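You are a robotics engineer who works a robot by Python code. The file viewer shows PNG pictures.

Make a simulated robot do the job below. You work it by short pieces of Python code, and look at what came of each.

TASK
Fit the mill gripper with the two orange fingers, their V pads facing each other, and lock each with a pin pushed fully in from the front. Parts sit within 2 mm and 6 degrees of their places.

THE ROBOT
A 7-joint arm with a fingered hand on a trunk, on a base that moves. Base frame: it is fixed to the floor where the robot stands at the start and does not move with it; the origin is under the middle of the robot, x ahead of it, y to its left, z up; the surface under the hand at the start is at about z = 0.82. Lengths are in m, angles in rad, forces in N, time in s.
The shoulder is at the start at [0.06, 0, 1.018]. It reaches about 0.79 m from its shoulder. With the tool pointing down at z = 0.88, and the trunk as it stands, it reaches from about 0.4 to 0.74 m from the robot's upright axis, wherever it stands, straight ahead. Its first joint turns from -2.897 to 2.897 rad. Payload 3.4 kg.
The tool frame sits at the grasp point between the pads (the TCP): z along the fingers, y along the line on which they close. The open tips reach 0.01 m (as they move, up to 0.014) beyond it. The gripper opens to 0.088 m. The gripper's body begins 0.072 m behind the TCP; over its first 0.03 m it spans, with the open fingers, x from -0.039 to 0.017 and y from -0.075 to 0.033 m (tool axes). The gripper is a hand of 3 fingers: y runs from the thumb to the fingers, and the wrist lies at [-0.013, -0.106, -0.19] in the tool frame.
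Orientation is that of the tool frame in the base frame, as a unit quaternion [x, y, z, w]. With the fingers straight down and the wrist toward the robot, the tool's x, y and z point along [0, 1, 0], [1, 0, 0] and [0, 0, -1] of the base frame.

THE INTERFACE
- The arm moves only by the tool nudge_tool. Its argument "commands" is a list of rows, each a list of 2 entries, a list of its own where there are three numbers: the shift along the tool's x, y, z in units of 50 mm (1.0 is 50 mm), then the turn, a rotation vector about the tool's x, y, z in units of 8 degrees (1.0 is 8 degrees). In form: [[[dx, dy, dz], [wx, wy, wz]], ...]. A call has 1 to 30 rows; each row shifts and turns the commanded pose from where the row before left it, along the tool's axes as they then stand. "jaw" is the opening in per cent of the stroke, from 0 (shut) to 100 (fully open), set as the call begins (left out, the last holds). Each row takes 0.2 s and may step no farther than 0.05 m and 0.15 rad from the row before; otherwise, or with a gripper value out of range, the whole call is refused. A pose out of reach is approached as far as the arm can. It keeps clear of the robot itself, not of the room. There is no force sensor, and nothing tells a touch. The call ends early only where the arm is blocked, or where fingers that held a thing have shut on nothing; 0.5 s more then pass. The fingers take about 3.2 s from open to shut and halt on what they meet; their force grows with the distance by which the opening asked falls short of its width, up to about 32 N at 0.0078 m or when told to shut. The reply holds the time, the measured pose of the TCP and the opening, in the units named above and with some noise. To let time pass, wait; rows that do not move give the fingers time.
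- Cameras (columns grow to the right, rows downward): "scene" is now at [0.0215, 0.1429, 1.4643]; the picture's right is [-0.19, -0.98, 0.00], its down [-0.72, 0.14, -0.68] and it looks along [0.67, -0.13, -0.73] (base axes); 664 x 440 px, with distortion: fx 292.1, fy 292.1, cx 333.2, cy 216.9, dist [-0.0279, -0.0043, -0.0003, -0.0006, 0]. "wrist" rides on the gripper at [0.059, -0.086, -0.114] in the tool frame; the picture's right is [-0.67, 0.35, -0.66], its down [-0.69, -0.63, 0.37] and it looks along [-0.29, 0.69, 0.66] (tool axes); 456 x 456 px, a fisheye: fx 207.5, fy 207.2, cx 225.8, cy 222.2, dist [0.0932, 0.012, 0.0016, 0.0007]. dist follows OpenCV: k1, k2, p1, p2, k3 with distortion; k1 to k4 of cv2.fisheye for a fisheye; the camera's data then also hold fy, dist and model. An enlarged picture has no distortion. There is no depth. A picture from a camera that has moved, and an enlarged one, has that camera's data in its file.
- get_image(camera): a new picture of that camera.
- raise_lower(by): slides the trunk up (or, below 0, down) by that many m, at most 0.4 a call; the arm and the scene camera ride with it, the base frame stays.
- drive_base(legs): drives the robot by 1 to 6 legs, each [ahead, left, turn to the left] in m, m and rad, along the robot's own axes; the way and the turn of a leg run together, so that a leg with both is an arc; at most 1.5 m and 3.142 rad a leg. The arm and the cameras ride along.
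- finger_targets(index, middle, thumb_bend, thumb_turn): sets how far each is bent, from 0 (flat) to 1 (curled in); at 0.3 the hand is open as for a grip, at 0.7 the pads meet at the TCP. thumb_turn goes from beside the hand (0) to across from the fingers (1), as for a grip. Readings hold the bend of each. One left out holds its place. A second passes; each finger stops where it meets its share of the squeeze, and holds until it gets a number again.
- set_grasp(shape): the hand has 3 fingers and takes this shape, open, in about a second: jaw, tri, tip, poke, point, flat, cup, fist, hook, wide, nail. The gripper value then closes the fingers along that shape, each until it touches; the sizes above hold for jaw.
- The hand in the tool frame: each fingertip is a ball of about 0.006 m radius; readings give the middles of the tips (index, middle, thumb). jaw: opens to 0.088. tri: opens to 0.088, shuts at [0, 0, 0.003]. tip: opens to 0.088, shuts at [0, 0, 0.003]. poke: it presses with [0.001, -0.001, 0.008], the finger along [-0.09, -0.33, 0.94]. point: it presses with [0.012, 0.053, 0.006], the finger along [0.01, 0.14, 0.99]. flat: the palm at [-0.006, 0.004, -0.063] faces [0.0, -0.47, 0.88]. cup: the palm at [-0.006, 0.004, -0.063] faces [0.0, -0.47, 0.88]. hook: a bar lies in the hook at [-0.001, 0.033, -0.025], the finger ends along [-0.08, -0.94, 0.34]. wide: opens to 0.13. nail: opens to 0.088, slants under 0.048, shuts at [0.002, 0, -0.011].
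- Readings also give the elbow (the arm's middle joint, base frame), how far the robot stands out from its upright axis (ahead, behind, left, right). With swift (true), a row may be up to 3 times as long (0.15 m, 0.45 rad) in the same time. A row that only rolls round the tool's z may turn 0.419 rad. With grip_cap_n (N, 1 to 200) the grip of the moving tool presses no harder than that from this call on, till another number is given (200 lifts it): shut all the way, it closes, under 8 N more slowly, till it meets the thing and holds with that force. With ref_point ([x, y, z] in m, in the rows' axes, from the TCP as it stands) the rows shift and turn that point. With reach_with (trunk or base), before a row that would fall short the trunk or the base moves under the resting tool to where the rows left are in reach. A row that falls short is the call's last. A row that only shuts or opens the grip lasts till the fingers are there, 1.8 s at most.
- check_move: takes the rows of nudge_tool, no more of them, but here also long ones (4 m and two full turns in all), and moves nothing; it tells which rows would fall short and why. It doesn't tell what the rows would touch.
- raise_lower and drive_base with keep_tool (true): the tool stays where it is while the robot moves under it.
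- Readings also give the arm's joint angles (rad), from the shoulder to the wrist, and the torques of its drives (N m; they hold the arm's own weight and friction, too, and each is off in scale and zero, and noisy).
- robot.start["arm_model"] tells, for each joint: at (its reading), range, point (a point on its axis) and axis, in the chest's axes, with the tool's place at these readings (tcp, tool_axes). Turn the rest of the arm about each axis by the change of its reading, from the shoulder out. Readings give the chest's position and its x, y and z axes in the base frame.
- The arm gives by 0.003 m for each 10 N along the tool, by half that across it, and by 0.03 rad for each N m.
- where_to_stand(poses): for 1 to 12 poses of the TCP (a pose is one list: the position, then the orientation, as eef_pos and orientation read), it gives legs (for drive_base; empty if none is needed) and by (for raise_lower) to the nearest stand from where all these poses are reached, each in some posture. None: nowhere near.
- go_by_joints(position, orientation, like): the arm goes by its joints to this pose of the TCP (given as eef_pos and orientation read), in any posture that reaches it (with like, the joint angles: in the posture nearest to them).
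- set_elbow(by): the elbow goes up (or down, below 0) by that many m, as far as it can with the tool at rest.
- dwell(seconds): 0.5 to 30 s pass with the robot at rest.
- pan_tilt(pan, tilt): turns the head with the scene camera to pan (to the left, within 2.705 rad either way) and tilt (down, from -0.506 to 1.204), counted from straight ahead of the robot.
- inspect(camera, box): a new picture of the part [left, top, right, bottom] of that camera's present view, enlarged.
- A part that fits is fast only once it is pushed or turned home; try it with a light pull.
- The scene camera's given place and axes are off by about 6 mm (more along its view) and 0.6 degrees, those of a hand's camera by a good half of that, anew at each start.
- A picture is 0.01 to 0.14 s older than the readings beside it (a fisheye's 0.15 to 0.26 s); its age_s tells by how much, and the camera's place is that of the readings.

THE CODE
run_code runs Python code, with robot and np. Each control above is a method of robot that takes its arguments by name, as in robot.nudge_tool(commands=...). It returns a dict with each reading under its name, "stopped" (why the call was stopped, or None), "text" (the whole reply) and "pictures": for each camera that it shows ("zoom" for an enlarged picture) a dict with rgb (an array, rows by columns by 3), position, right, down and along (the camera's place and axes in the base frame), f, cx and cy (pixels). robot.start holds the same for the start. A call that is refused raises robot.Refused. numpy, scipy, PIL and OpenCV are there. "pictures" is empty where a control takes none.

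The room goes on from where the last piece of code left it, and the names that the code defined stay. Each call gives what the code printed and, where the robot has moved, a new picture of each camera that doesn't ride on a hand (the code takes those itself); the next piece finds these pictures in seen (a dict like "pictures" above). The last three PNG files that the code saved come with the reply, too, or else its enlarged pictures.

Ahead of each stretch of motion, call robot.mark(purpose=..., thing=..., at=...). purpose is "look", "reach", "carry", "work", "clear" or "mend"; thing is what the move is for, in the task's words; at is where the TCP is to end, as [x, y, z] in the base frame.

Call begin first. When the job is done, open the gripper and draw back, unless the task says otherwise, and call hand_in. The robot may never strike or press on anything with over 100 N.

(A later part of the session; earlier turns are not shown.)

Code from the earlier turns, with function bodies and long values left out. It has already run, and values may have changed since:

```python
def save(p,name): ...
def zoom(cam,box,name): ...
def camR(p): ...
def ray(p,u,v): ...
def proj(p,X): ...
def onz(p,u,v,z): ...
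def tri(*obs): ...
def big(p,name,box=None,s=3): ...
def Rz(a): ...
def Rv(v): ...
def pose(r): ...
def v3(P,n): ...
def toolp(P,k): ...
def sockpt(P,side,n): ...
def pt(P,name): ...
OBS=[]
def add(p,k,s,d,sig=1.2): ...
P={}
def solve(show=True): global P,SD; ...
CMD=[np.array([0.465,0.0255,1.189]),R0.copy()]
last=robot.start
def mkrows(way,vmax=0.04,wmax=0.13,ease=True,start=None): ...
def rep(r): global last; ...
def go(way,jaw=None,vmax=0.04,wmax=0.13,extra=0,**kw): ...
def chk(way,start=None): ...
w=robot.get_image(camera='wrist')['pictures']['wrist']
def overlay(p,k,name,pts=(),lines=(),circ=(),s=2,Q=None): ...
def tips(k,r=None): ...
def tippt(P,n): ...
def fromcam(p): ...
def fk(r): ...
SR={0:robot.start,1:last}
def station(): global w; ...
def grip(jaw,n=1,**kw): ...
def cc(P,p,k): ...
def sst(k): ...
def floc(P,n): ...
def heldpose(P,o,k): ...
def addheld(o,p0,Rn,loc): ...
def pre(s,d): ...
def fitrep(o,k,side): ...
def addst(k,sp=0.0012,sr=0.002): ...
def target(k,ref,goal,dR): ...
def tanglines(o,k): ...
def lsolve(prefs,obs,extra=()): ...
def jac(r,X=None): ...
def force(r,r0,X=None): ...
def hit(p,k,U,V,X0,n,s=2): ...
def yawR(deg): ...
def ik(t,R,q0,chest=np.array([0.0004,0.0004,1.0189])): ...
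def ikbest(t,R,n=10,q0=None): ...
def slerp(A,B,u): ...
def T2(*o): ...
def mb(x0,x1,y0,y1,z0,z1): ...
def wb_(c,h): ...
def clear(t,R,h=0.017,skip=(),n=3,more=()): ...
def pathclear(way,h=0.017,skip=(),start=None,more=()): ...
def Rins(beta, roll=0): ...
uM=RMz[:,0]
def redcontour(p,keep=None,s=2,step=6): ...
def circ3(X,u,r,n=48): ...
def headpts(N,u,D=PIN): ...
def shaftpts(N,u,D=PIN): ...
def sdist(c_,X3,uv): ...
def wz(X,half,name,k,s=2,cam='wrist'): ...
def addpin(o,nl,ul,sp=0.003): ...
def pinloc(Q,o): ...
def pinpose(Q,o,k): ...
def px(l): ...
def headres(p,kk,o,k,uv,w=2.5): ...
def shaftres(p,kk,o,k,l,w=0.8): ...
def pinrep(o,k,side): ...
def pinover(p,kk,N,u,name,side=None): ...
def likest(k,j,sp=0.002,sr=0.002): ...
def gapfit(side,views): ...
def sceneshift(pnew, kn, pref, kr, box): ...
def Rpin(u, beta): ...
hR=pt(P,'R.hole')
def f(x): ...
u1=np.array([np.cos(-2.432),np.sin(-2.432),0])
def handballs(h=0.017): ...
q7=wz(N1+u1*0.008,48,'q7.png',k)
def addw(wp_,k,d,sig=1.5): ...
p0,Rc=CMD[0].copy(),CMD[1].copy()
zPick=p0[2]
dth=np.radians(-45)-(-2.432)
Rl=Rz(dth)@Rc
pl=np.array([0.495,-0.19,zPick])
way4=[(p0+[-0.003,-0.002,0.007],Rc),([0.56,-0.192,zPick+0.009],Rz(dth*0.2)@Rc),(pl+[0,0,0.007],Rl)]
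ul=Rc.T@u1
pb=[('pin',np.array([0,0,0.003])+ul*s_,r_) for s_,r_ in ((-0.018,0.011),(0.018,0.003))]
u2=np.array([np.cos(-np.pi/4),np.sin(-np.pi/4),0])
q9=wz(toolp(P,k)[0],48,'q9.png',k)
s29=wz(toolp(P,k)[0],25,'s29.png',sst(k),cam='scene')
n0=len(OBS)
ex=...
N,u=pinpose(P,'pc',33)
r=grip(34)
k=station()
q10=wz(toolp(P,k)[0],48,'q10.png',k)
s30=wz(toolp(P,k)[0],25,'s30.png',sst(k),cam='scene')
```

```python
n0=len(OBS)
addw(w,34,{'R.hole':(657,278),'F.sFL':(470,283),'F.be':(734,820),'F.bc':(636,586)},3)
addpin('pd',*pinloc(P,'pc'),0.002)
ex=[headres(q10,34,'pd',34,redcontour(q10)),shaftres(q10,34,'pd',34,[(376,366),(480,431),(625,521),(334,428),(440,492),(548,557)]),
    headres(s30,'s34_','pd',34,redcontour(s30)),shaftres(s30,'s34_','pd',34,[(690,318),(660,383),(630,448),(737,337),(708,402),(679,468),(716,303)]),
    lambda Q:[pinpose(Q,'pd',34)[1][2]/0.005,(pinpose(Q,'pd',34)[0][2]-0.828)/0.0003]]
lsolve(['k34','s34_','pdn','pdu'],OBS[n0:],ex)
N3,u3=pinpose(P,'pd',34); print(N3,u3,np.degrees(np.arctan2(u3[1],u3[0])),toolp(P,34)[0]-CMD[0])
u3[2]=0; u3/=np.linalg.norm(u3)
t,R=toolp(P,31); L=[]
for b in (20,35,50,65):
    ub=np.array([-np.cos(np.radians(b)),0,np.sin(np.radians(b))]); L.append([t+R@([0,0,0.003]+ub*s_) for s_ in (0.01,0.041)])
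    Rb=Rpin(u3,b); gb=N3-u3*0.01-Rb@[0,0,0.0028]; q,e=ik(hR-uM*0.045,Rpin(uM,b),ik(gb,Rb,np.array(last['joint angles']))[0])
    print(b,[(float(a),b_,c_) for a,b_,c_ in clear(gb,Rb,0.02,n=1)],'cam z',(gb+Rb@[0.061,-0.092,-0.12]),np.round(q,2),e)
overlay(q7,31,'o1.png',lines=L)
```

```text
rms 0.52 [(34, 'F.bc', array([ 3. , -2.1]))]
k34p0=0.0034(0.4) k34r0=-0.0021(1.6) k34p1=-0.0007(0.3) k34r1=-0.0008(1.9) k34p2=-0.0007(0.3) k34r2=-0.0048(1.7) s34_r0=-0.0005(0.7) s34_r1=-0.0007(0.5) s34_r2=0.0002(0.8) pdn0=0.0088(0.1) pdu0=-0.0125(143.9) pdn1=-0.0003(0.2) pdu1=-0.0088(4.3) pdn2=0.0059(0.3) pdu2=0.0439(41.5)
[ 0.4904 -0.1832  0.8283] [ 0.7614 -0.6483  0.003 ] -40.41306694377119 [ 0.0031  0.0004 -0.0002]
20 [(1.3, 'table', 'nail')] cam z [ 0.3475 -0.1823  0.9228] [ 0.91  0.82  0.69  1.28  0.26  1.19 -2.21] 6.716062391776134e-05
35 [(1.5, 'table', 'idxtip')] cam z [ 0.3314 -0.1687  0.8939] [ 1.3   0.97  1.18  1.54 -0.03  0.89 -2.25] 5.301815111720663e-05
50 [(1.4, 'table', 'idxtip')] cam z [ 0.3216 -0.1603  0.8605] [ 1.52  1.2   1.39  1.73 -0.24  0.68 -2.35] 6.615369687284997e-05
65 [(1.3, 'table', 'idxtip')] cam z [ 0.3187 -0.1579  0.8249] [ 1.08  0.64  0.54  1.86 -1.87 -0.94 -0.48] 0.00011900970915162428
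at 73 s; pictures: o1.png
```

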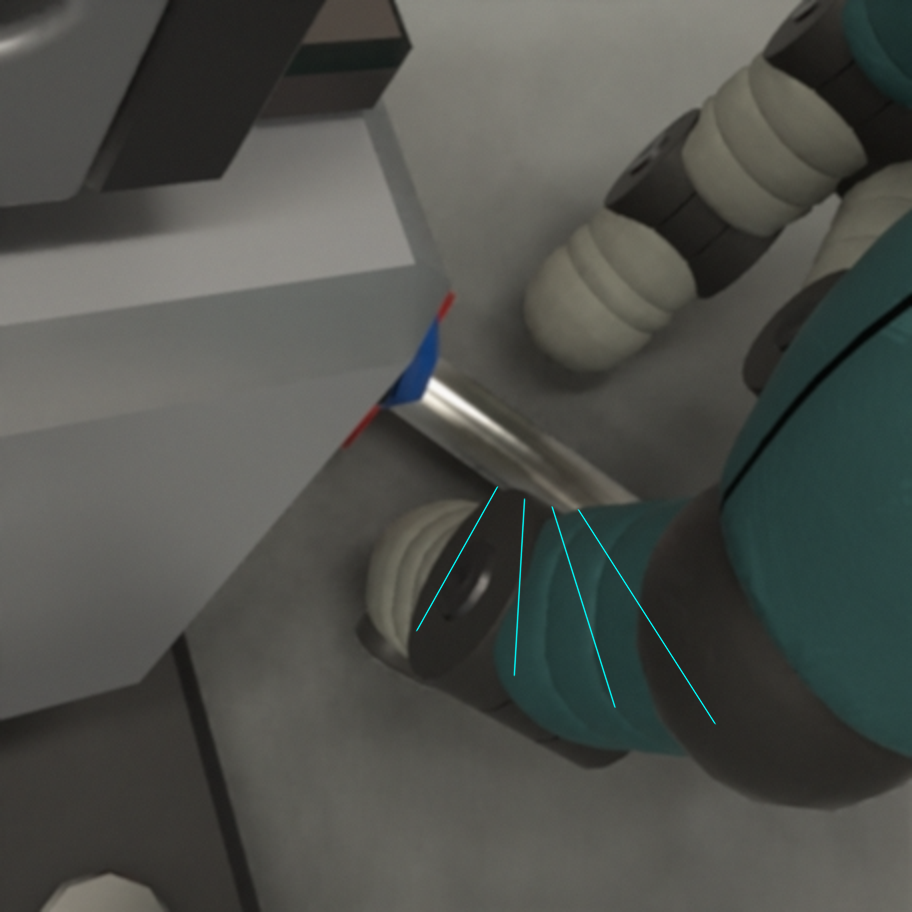

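```python
def vis(t,R,X,o,h=0.0135):
    d=(X-o)/np.linalg.norm(X-o); return min((round(float(np.linalg.norm(np.cross(t+R@p-o,d))-r_)*1e3,1),n) for n,p,r_ in handballs(h))
oS=np.array([0.026,0.143,1.462])
for b in (35,45,50):
    for ro in (0,10,20):
        Rb=Rv(uM*np.radians(ro))@Rpin(uM,b); t=hR-uM*0.044-Rb@[0,0,0.003]
        q,e=ik(t,Rb,np.array([1.3,0.97,1.18,1.54,-0.03,0.89,-2.25]))
        print(b,ro,vis(t,Rb,hR,oS),vis(t,Rb,hR-uM*0.02,oS),[(float(a),b_,c_) for a,b_,c_ in clear(t+uM*0.034,Rb,0.0135)],np.round(q,2))
```

```text
35 0 (-4.7, 'mid') (-4.3, 'mid') [(3.7, 'sR', 'thtip'), (9.7, 'fR', 'thtip'), (10.9, 'body', 'nail')] [ 1.31  0.97  1.18  1.54 -0.03  0.9  -2.25]
35 10 (1.0, 'mid') (-6.8, 'mid') [(3.6, 'sR', 'thtip'), (7.8, 'body', 'nail'), (10.0, 'fR', 'idxtip')] [ 1.32  1.08  1.2   1.47  0.04  0.98 -2.27]
35 20 (5.8, 'mid') (-2.0, 'idx') [(3.6, 'sR', 'thtip'), (4.9, 'body', 'nail'), (9.0, 'fR', 'idxtip')] [ 1.33  1.2   1.21  1.39  0.1   1.07 -2.28]
45 0 (5.2, 'mid') (-7.8, 'mid') [(3.8, 'sR', 'thtip'), (9.8, 'fR', 'thtip'), (11.1, 'body', 'idxtip')] [ 1.44  1.04  1.27  1.68 -0.03  0.74 -2.4 ]
45 10 (6.8, 'mid') (-6.2, 'mid') [(3.8, 'sR', 'thtip'), (8.2, 'body', 'nail'), (10.0, 'fR', 'idxtip')] [ 1.45  1.15  1.28  1.62  0.04  0.82 -2.42]
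45 20 (9.4, 'mid') (-1.3, 'mid') [(3.7, 'sR', 'thtip'), (5.2, 'body', 'nail'), (8.9, 'fR', 'idxtip')] [ 1.45  1.26  1.29  1.55  0.11  0.9  -2.43]
50 0 (10.7, 'mid') (-2.3, 'mid') [(3.8, 'sR', 'thtip'), (9.9, 'fR', 'thtip'), (11.0, 'body', 'idxtip')] [ 1.5   1.1   1.32  1.74 -0.05  0.67 -2.48]
50 10 (10.1, 'mid') (-3.7, 'mid') [(3.8, 'sR', 'thtip'), (8.4, 'body', 'nail'), (10.0, 'fR', 'idxtip')] [ 1.51  1.21  1.32  1.68  0.03  0.75 -2.5 ]
50 20 (11.5, 'mid') (-0.6, 'mid') [(3.8, 'sR', 'thtip'), (5.4, 'body', 'nail'), (8.9, 'fR', 'idxtip')] [ 1.51  1.32  1.32  1.62  0.1   0.83 -2.51]
at 73 s; pictures: none, as the robot has not moved
```

```python
R3=Rpin(u3,48); g3=N3-u3*0.0098-R3@[0,0,0.003]
t,R=toolp(P,34); tg=target(34,t,g3+[0,0,0.003],R3@R.T)
p0,Rc=CMD[0].copy(),CMD[1].copy()
way5=[(p0*0.8+tg[0]*0.2+[0,0,0.006],slerp(Rc,tg[1],0.15)),(tg[0]+[0,0,0.004],slerp(Rc,tg[1],0.9)),tg]
chk(way5)
robot.mark(purpose='reach',thing='head of the loose pin',at=g3.tolist())
r=go(way5,wmax=0.12); print(r['fingertips'],r['joint angles'])
k=station(); likest(k,34,0.002); big(w,'w.png',s=2)
q11=wz(N3-u3*0.008,36,'q11.png',k)
s31=wz(N3,25,'s31.png',sst(k),cam='scene')
```

```text
every row is in reach
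fingertips at the last pose, as now bent (base frame): [[0.494, -0.162, 0.83], [0.457, -0.162, 0.865], [0.466, -0.193, 0.831]]
t 76.0 stop None pos [ 0.4773 -0.1779  0.8321] err mm [-0.8 -2.1 -1.3] rot mrad [ 0.3 -5.2  2. ] w 0.0308 tq [-0.09, -6.96, 6.19, -1.36, -0.12, 0.25, -0.05]
[[0.0003, 0.0206, 0.0026], [-0.007, -0.003, -0.0405], [-0.0004, -0.0223, 0.0013]] [1.784, 1.157, 1.257, 2.265, 0.494, -0.257, -2.847]
station 35 | cam [-0.9 -1.2 -3.1] [ 1. -2.  4.] | eef [-0.8 -2.1 -1.3] [ 0. -5.  2.] | fk [ 0.3 -2.9 -0.1] [ 1. -5.  2.]
at 76 s; pictures: scene, w.png, q11.png, s31.png
```

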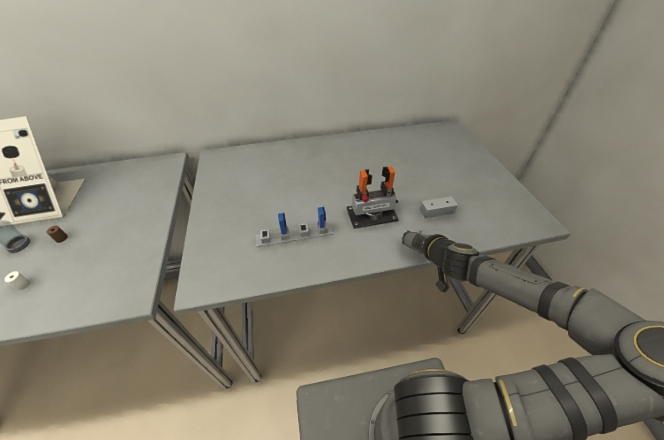

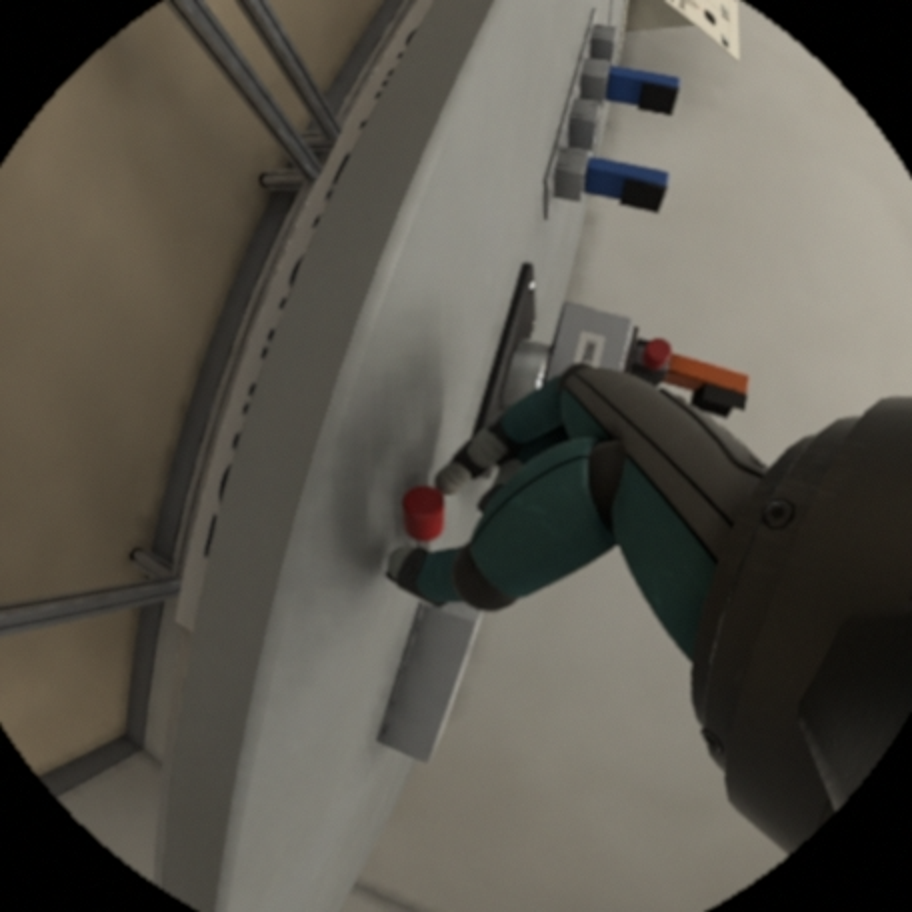

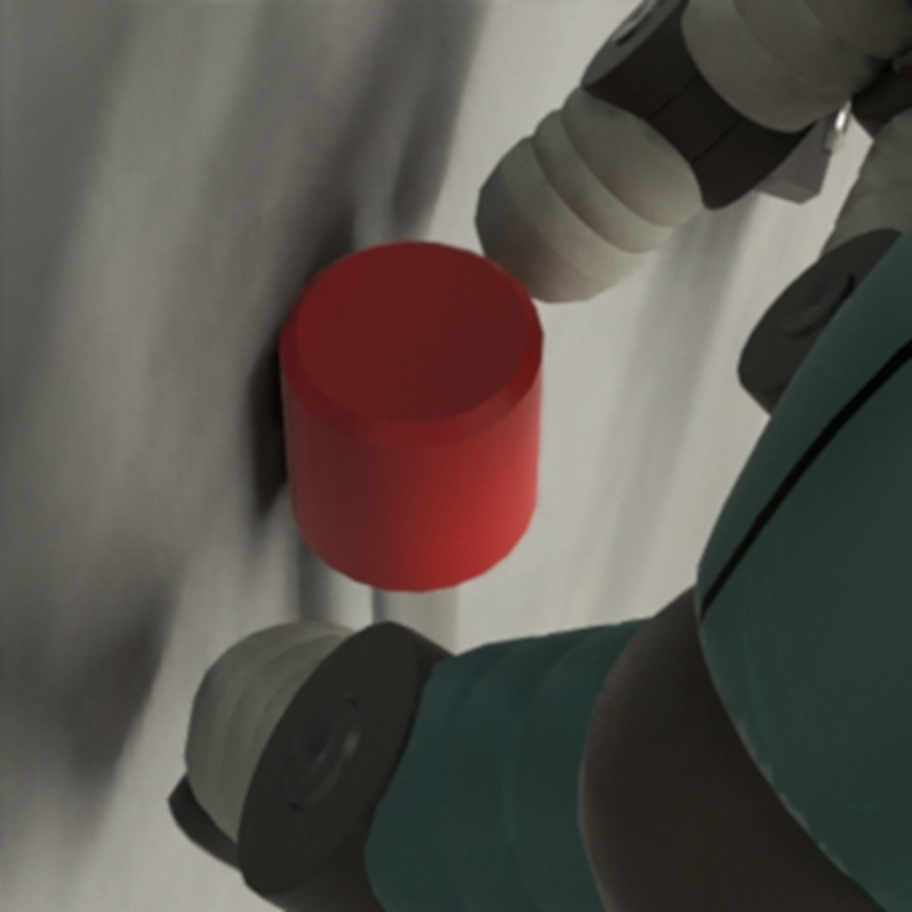

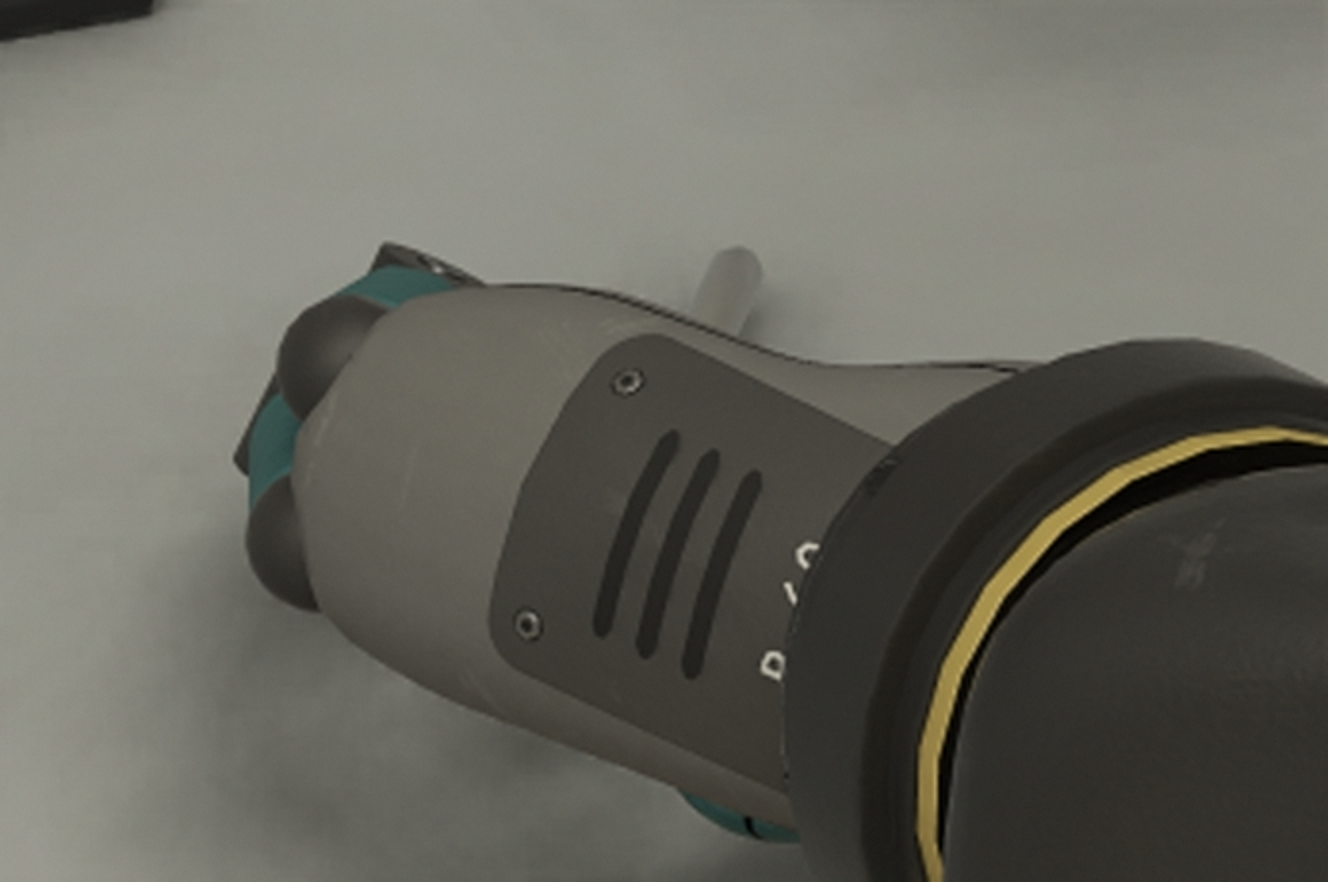

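```python
n0=len(OBS)
addw(w,35,{'F.be':(427,761),'F.sFL':(533,287)},4)
uv=redcontour(q11)
lsolve(['k35'],OBS[n0:],[lambda Q: sdist(cc(Q,q11,35),headpts(N3,u3),uv)/2.5,lambda Q: sdist(cc(Q,q11,35),shaftpts(N3,u3),px([(372,600),(373,620),(458,595),(457,645)]))])
t,R=toolp(P,35); print(t,g3,g3-t,t-CMD[0],R.T@(N3-t),R.T@u3)
pinover(q11,35,N3,u3,'o1.png')
```

```text
rms 0.3 []
k35p0=0.0039(0.4) k35r0=-0.0025(1.7) k35p1=-0.0011(0.1) k35r1=-0.0018(1.8) k35p2=0.0030(0.1) k35r2=-0.0050(1.8)
[ 0.481  -0.1781  0.8333] [ 0.4812 -0.1754  0.8303] [ 0.0002  0.0027 -0.003 ] [ 0.003  -0.0023 -0.0002] [-0.0032  0.0022  0.0111] [-0.6689 -0.0009  0.7433]
at 76 s; pictures: o1.png
```

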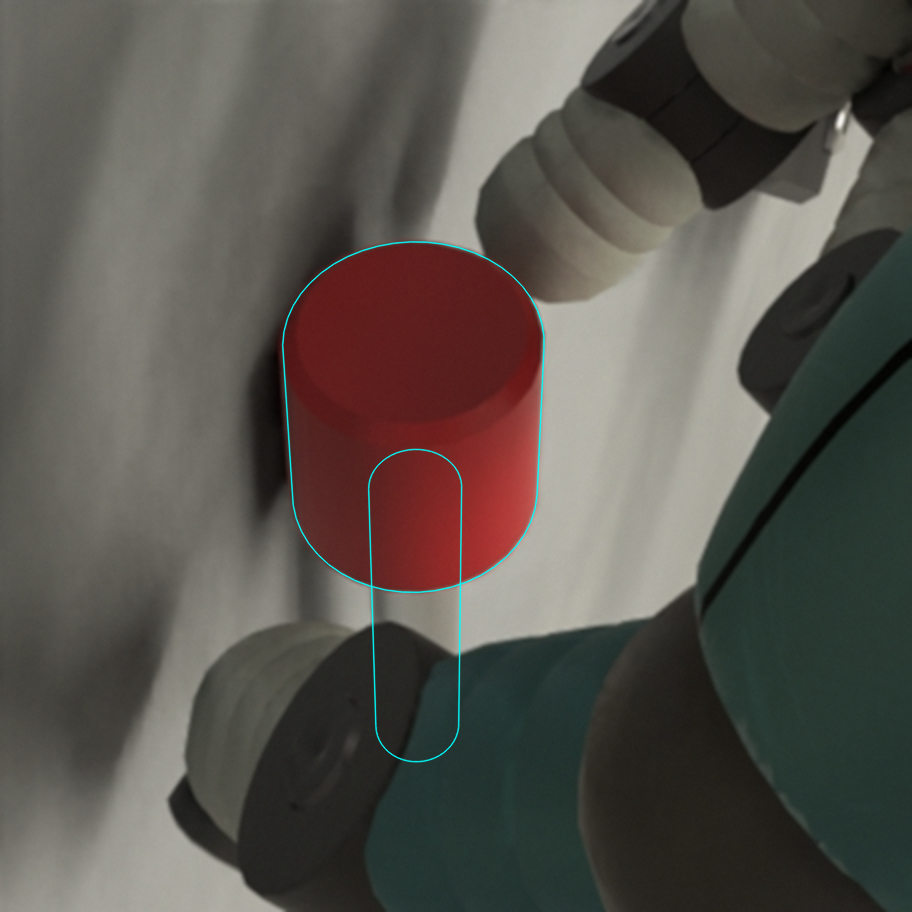

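```python
r=go([(CMD[0]+[0.0003,0.0023,-0.0028],CMD[1])])
r=grip(0,grip_cap_n=10); print(force(last,SR[35]))
k=station(); likest(k,35,0.001); big(w,'w.png',s=2)
q12=wz(N3-u3*0.008,36,'q12.png',k)
s32=wz(N3,25,'s32.png',sst(k),cam='scene')
```

```text
t 76.6 stop None pos [ 0.4784 -0.174   0.8293] err mm [ 0.  -0.5 -1.3] rot mrad [-1.5 -2.6  2.6] w 0.0308 tq [-0.43, -6.85, 6.29, -1.02, -0.23, 0.08, -0.01]
t 78.3 stop None pos [ 0.4784 -0.174   0.8292] err mm [ 0.  -0.5 -1.4] rot mrad [-1.5 -2.6  2.6] w 0.0124 tq [-0.12, -7.15, 6.45, -1.26, -0.14, 0.17, -0.03]
[[0.0011, 0.0096, 0.0039], [-0.0068, -0.0029, -0.0444], [-0.0006, -0.0136, 0.0027]] [0.66, 0.97, 0.63, 1.0]
[ 0.623   0.0882 -0.8535]
station 36 | cam [ 0.1  0.  -2.7] [ 2. -2.  4.] | eef [ 0.  -0.5 -1.4] [-2. -3.  3.] | fk [-0.4 -1.5 -1.4] [ 2. -1.  2.]
at 78 s; pictures: scene, w.png, q12.png, s32.png
```

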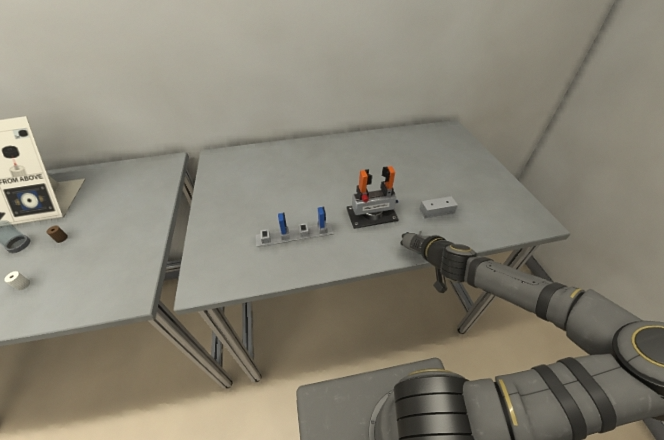

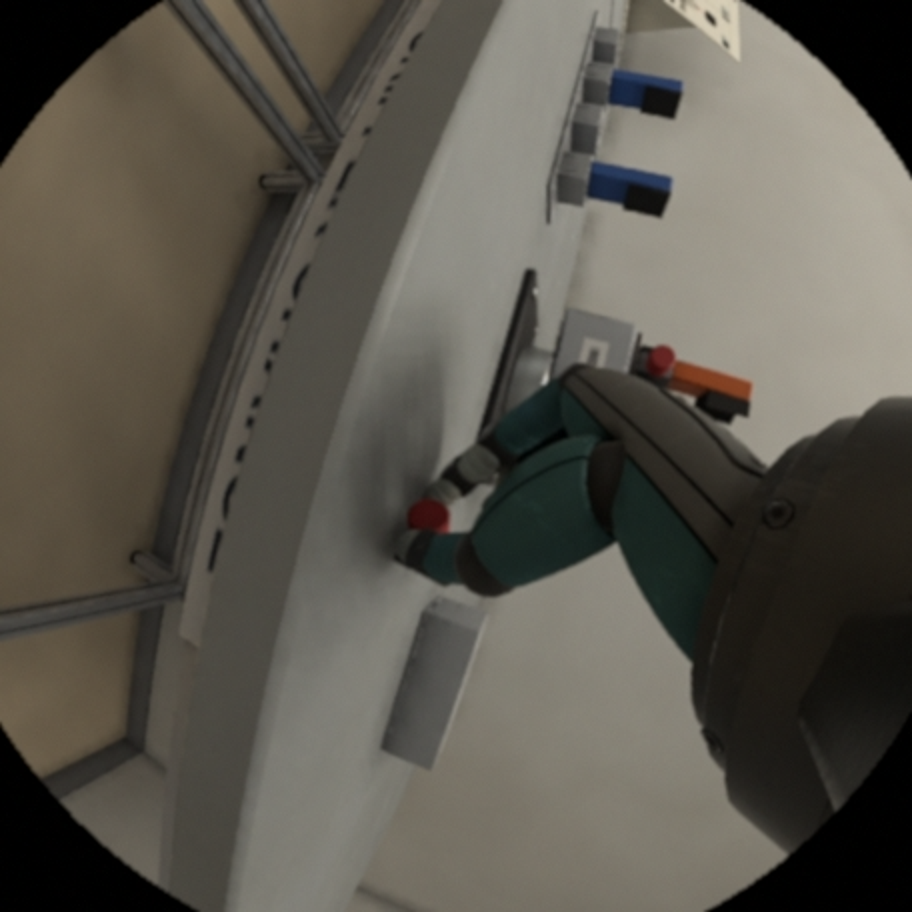

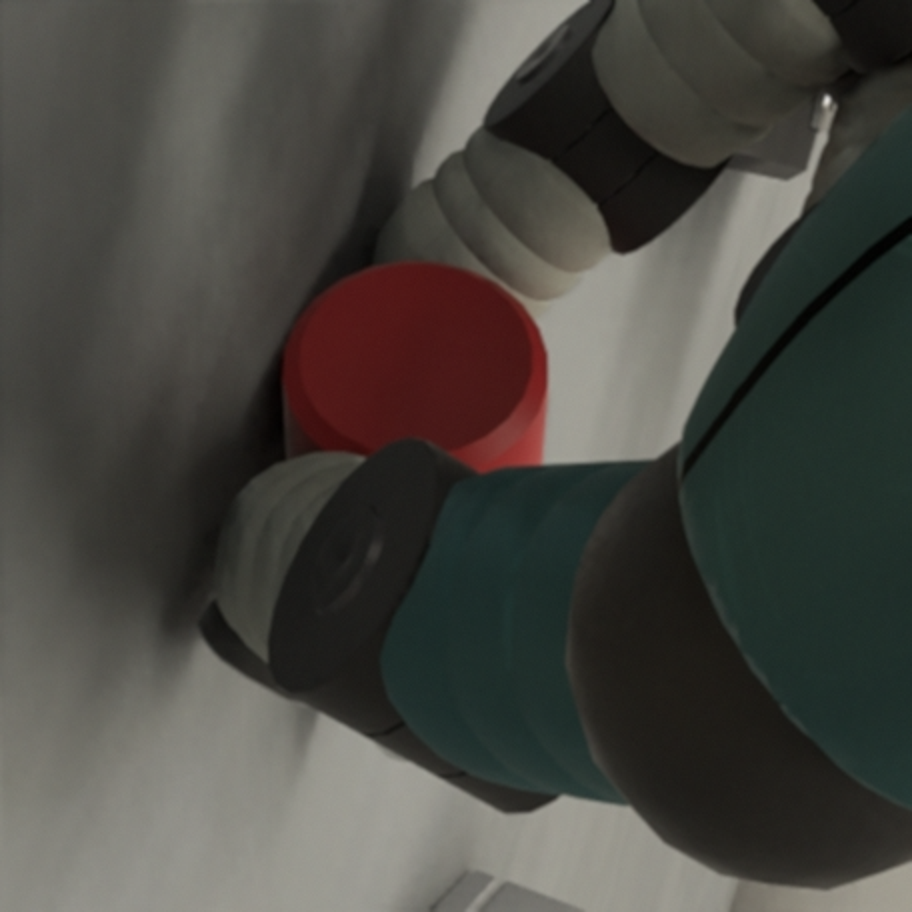

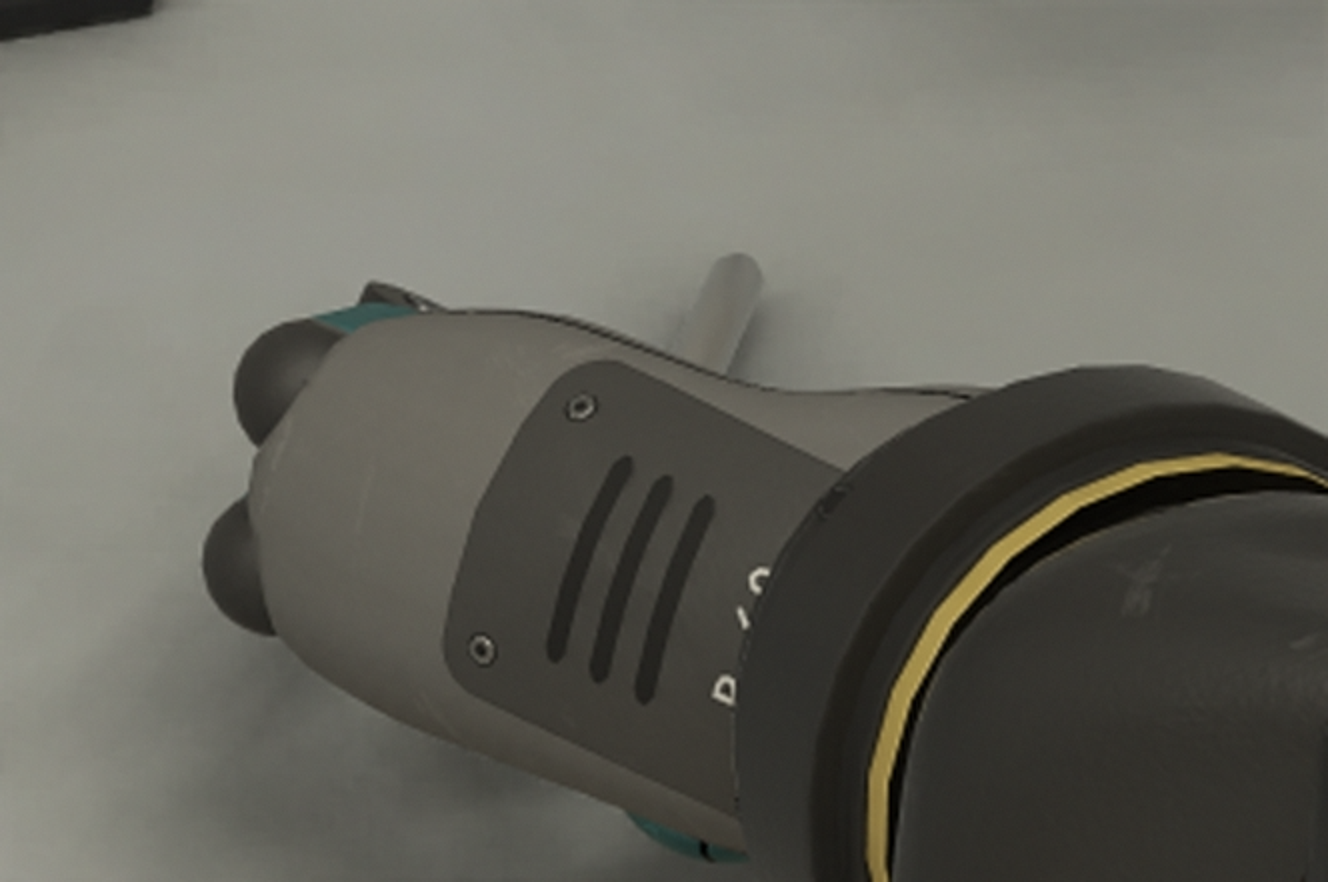

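```python
t,R=toolp(P,36); nl=R.T@(N3-t); nl[1]=-0.0015; ul=R.T@u3; print(nl,ul)
Rn=Rpin(uM,48); tI=hR-uM*(0.031+0.016)-Rn@nl-[0.002,0,0]
p0,Rc=CMD[0].copy(),CMD[1].copy()
way6=[(p0+[0,0,0.025],Rc),(tI+[-0.02,-0.012,-0.012],slerp(Rc,Rn,0.85)),(tI,Rn)]
pb=[('pin',nl+ul*s_,0.0035) for s_ in (0.015,0.03)]
pathclear(way6,0.0125,skip=('table',),more=pb)
rows,e=mkrows(way6,0.02,0.12); ck=robot.check_move(commands=rows)['text']; print(ck)
if ck.startswith('every'):
    robot.mark(purpose='carry',thing='pin to the front hole of the right socket',at=(hR-Rn@nl).tolist())
    r=go(way6,vmax=0.02,wmax=0.12); print(r['fingertips'],r['joint angles'])
    k=station(); likest(k,35,0.002,0.003); big(w,'w.png',s=2)
    j1=wz(hR-uM*0.025,55,'j1.png',k)
    s33=wz(hR-uM*0.012+[0,0.025,0],25,'s33.png',sst(k),cam='scene')
```

```text
[-0.0105 -0.0015  0.0111] [-0.6714 -0.0057  0.7411]
   [(57.4, 'block', 'pin'), (70.2, 'plate', 'pin'), (92.6, 'body', 'idx')]
   [(30.7, 'body', 'pin'), (36.5, 'sR', 'pin'), (44.9, 'fR', 'pin')]
   [(15.5, 'sR', 'pin'), (18.1, 'body', 'pin'), (20.6, 'fR', 'pin')]
every row is in reach
fingertips at the last pose, as now bent (base frame): [[0.531, -0.111, 0.914], [0.501, -0.125, 0.952], [0.531, -0.135, 0.916]]
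t 80.6 stop None pos [ 0.5281 -0.1235  0.9147] err mm [-1.  -2.6 -3. ] rot mrad [-4.3  3.5 -2.1] w 0.0125 tq [0.37, -9.32, 6.51, -2.82, 0.48, -0.03, -0.03]
[[0.0011, 0.0096, 0.0039], [-0.0075, -0.0036, -0.0456], [-0.0006, -0.0136, 0.0027]] [1.504, 0.942, 1.211, 1.791, 0.199, 0.698, -2.635]
station 37 | cam [-2.6 -2.8 -4.7] [-6.  4. -0.] | eef [-1.  -2.6 -3. ] [-4.  3. -2.] | fk [-1.1 -2.3 -2. ] [-2.  3.  0.]
at 81 s; pictures: scene, w.png, j1.png, s33.png
```

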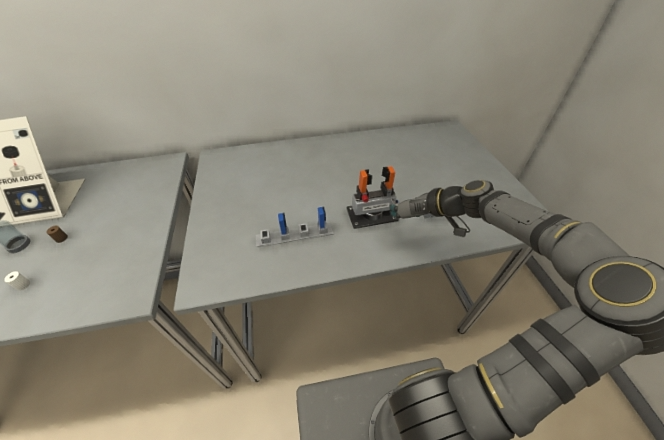

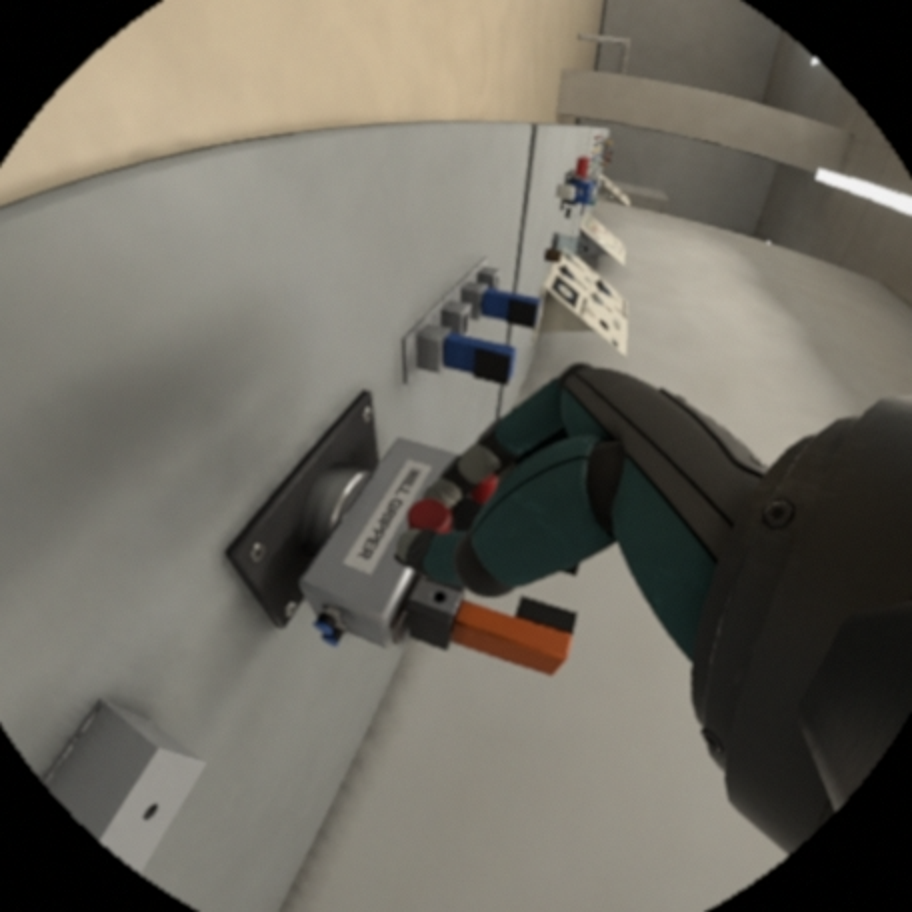

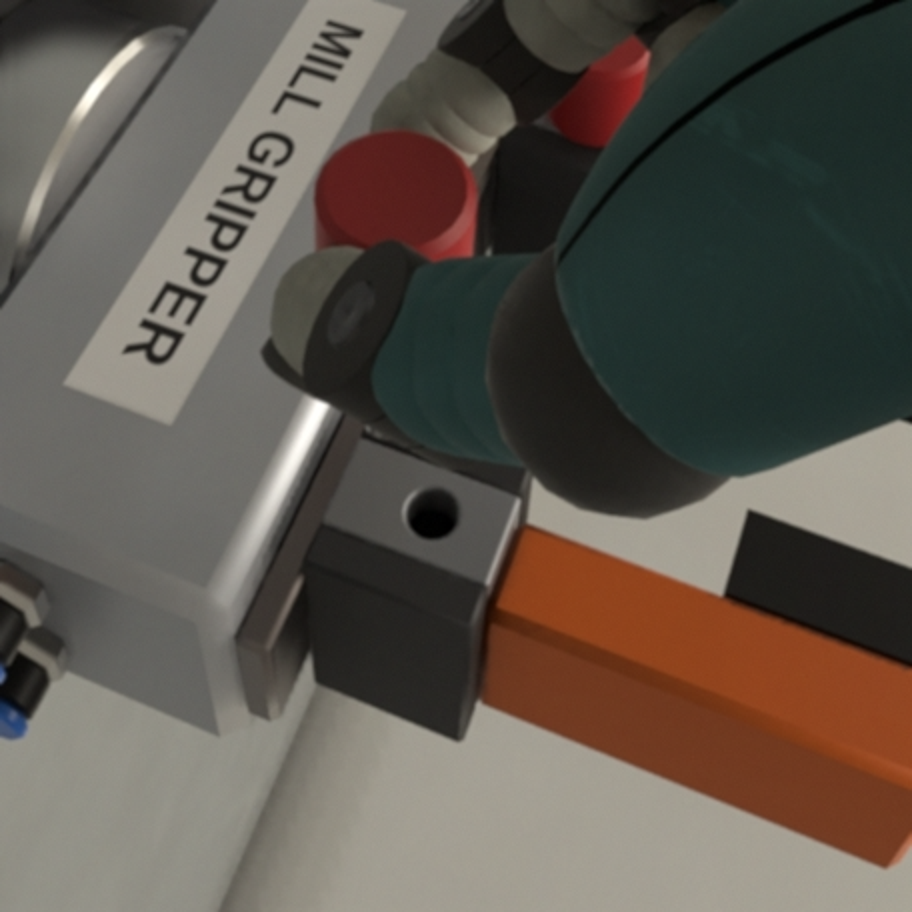

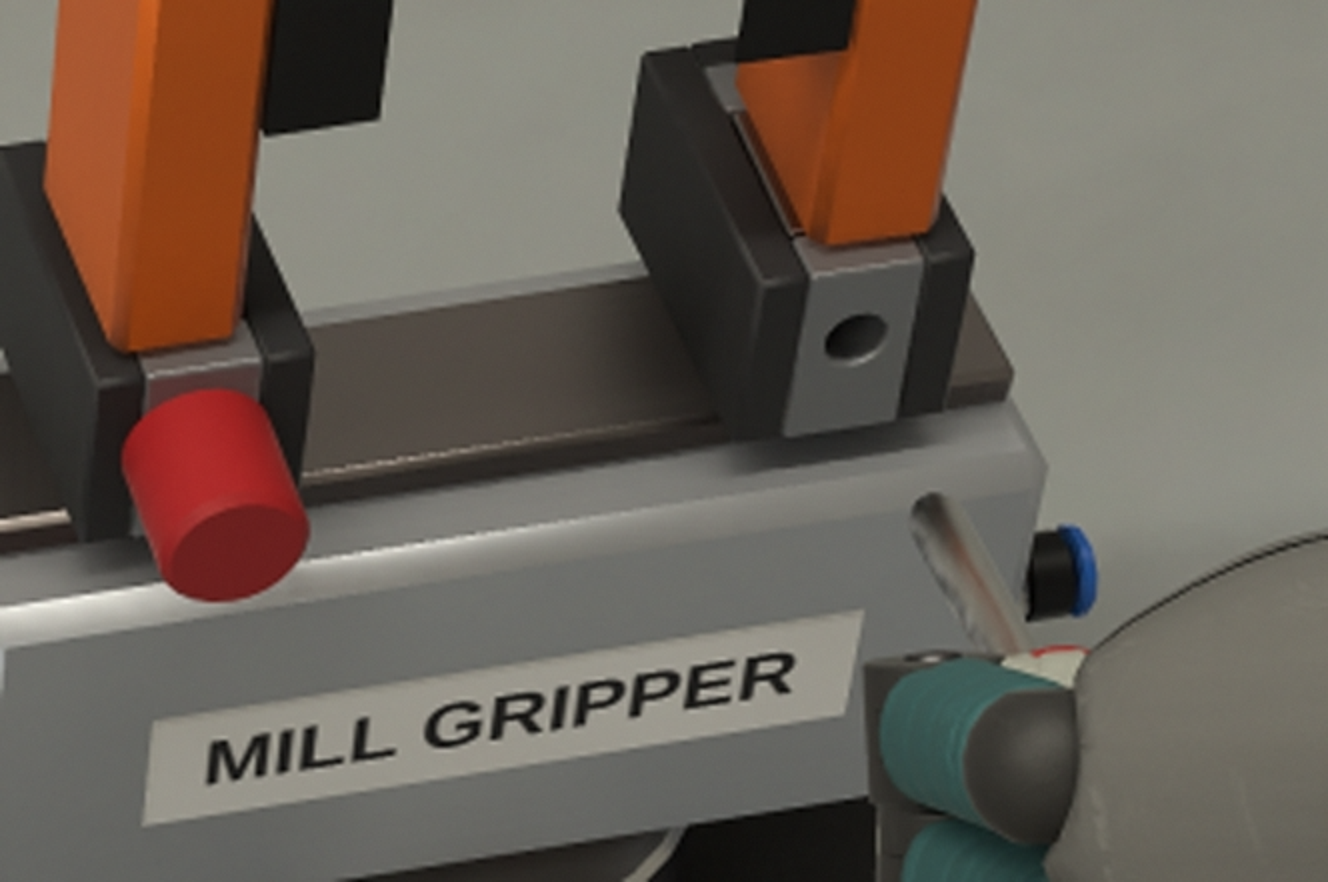

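```python
j2=wz(toolp(P,37)[0]+[0.002,0,0],24,'j2.png',37)
n0=len(OBS)
add(j1,37,2,pre('R.',{'hole':(431,511),'ftl':(522,498),'ftr':(486,587),'fbl':(363,435),'fbr':(322,523)}))
addw(w,37,{'F.sFR':(257,551),'F.sFL':(367,414),'F.bh':(151,811),'F.bd':(205,763)},3)
SOCK33={'L.ftl':(146,378),'L.ftr':(262,361),'R.hole':(856,340),'R.ftl':(809,277),'R.ftr':(922,261),'R.fbl':(783,437),'R.fbr':(896,420)}
add(s33,'s37_',2,SOCK33)
addpin('pe',[-0.0068,-0.0015,0.0103],ul,0.0015)
ex=[headres(j1,37,'pe',37,redcontour(j1,lambda x,y:y<232 or (x>470 and y<252) or (x<319 and y<245))),
    headres(s33,'s37_','pe',37,px([(1062,645),(1040,648),(1082,648)]),1.0),
    shaftres(s33,'s37_','pe',37,[(912,535),(943,588),(978,648),(958,505),(992,562),(1026,618),(930,492),(912,507),(945,494)])]
lsolve(['k37','s37_','pen','peu'],OBS[n0:],ex)
tip,h,dR=pinrep('pe',37,'R'); print(toolp(P,37)[0]-CMD[0])
pinover(j2,37,*pinpose(P,'pe',37),'o1.png','R'); pinover(s33,'s37_',*pinpose(P,'pe',37),'o2.png','R')
```

```text
rms 0.71 [(37, 'F.bh', array([-2.9,  0.4]))]
k37p0=0.0026(0.3) k37r0=0.0009(2.1) k37p1=0.0015(0.3) k37r1=0.0027(3.0) k37p2=0.0025(0.2) k37r2=-0.0067(2.6) s37_r0=0.0002(0.7) s37_r1=-0.0001(0.3) s37_r2=-0.0003(0.6) pen0=-0.0072(0.2) peu0=0.0099(99.1) pen1=-0.0016(0.3) peu1=0.0303(8.5) pen2=0.0098(0.4) peu2=0.0083(112.2)
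tip-hole mm [-21.23  -0.95  -4.42] neck-hole [-52.22  -1.49  -3.91] turn needed deg [ 0.025  -0.9433 -1.0043] in hand [-0.0072 -0.0016  0.0098] [-0.6616  0.0246  0.7494]
[ 0.     -0.0013 -0.0023]
at 81 s; pictures: j2.png, o1.png, o2.png
```

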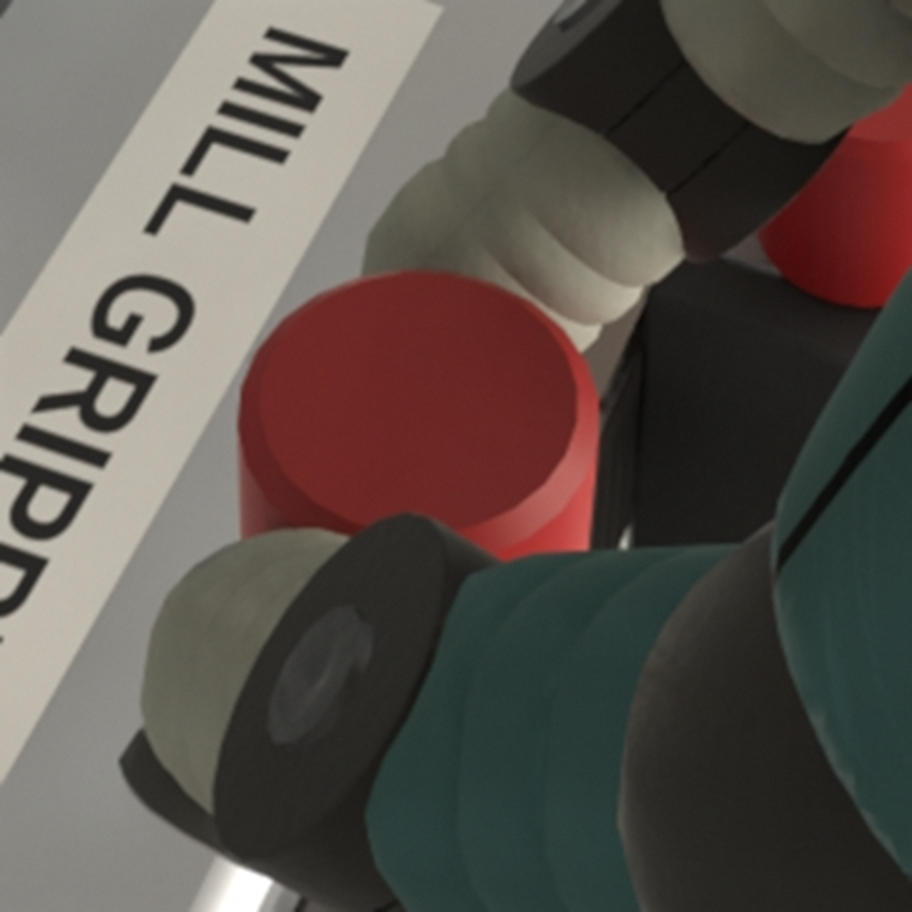

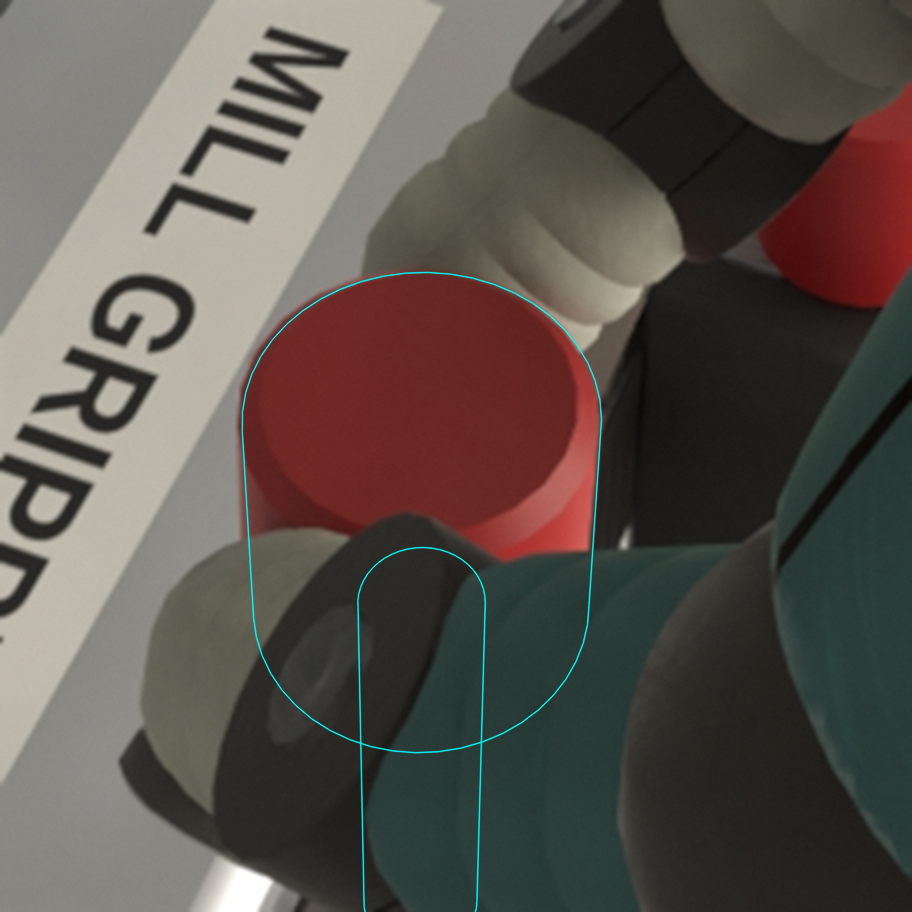

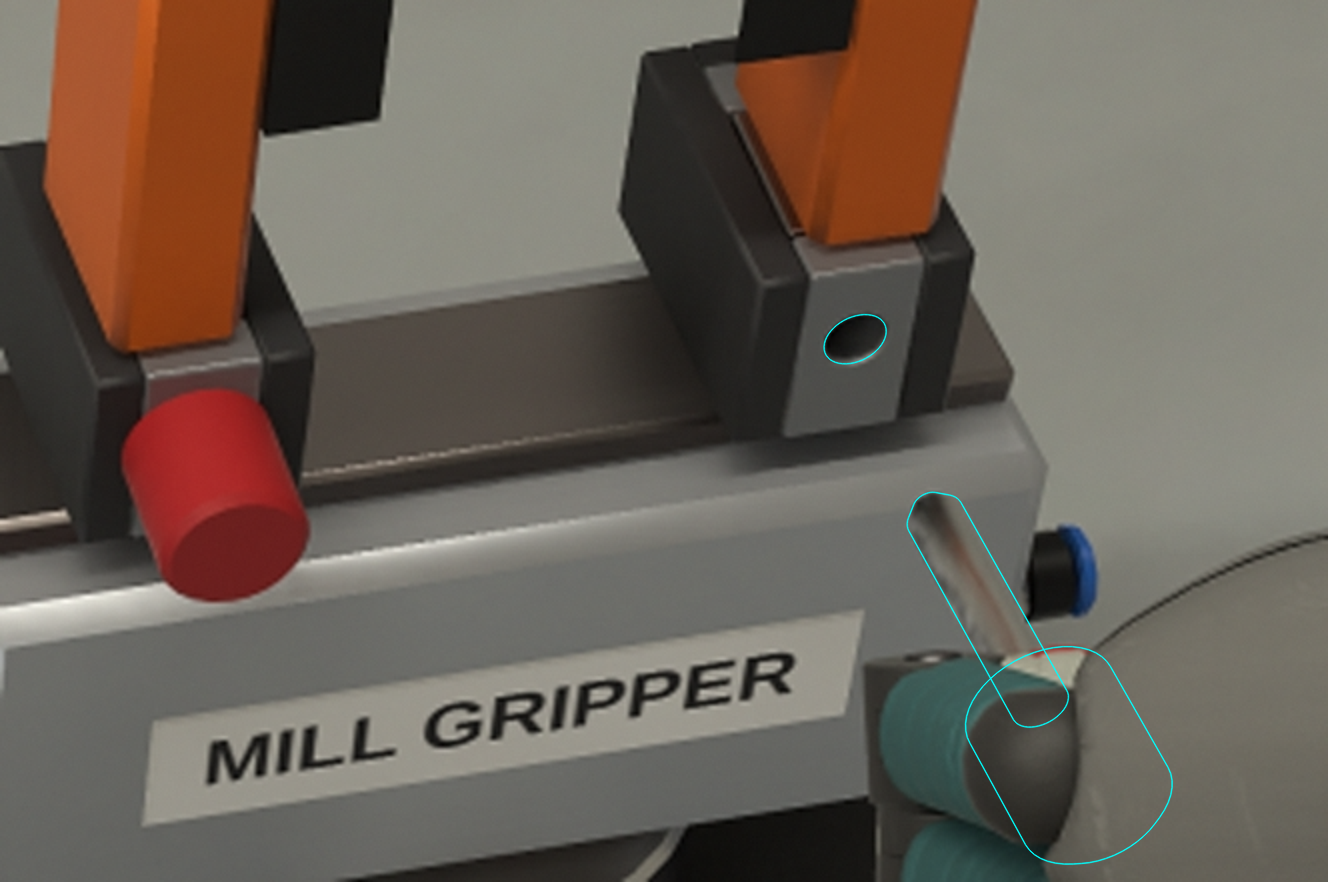

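```python
r=go([target(37,tip,h-uM*0.0038+[0,0,-0.0005],dR)],vmax=0.008,extra=1); print(r['fingertips'])
k=station(); likest(k,37,0.0015); big(w,'w.png',s=2)
j3=wz(hR-uM*0.02,48,'j3.png',k)
s34=wz(hR-uM*0.012+[0,0.025,0],25,'s34.png',sst(k),cam='scene')
```

```text
t 81.8 stop None pos [ 0.5445 -0.1209  0.9199] err mm [-2.  -2.1 -1. ] rot mrad [-1.6  0.3 -0.9] w 0.0125 tq [-0.3, -8.59, 6.24, -3.23, 0.38, -0.08, -0.03]
[[0.0011, 0.0096, 0.0039], [-0.0075, -0.0036, -0.0456], [-0.0006, -0.0136, 0.0027]]
station 38 | cam [-3.2 -1.  -2.9] [-0.  2.  2.] | eef [-2.  -2.1 -1. ] [-2.  0. -1.] | fk [-1.6 -1.4 -0.4] [0. 2. 1.]
at 82 s; pictures: scene, w.png, j3.png, s34.png
```

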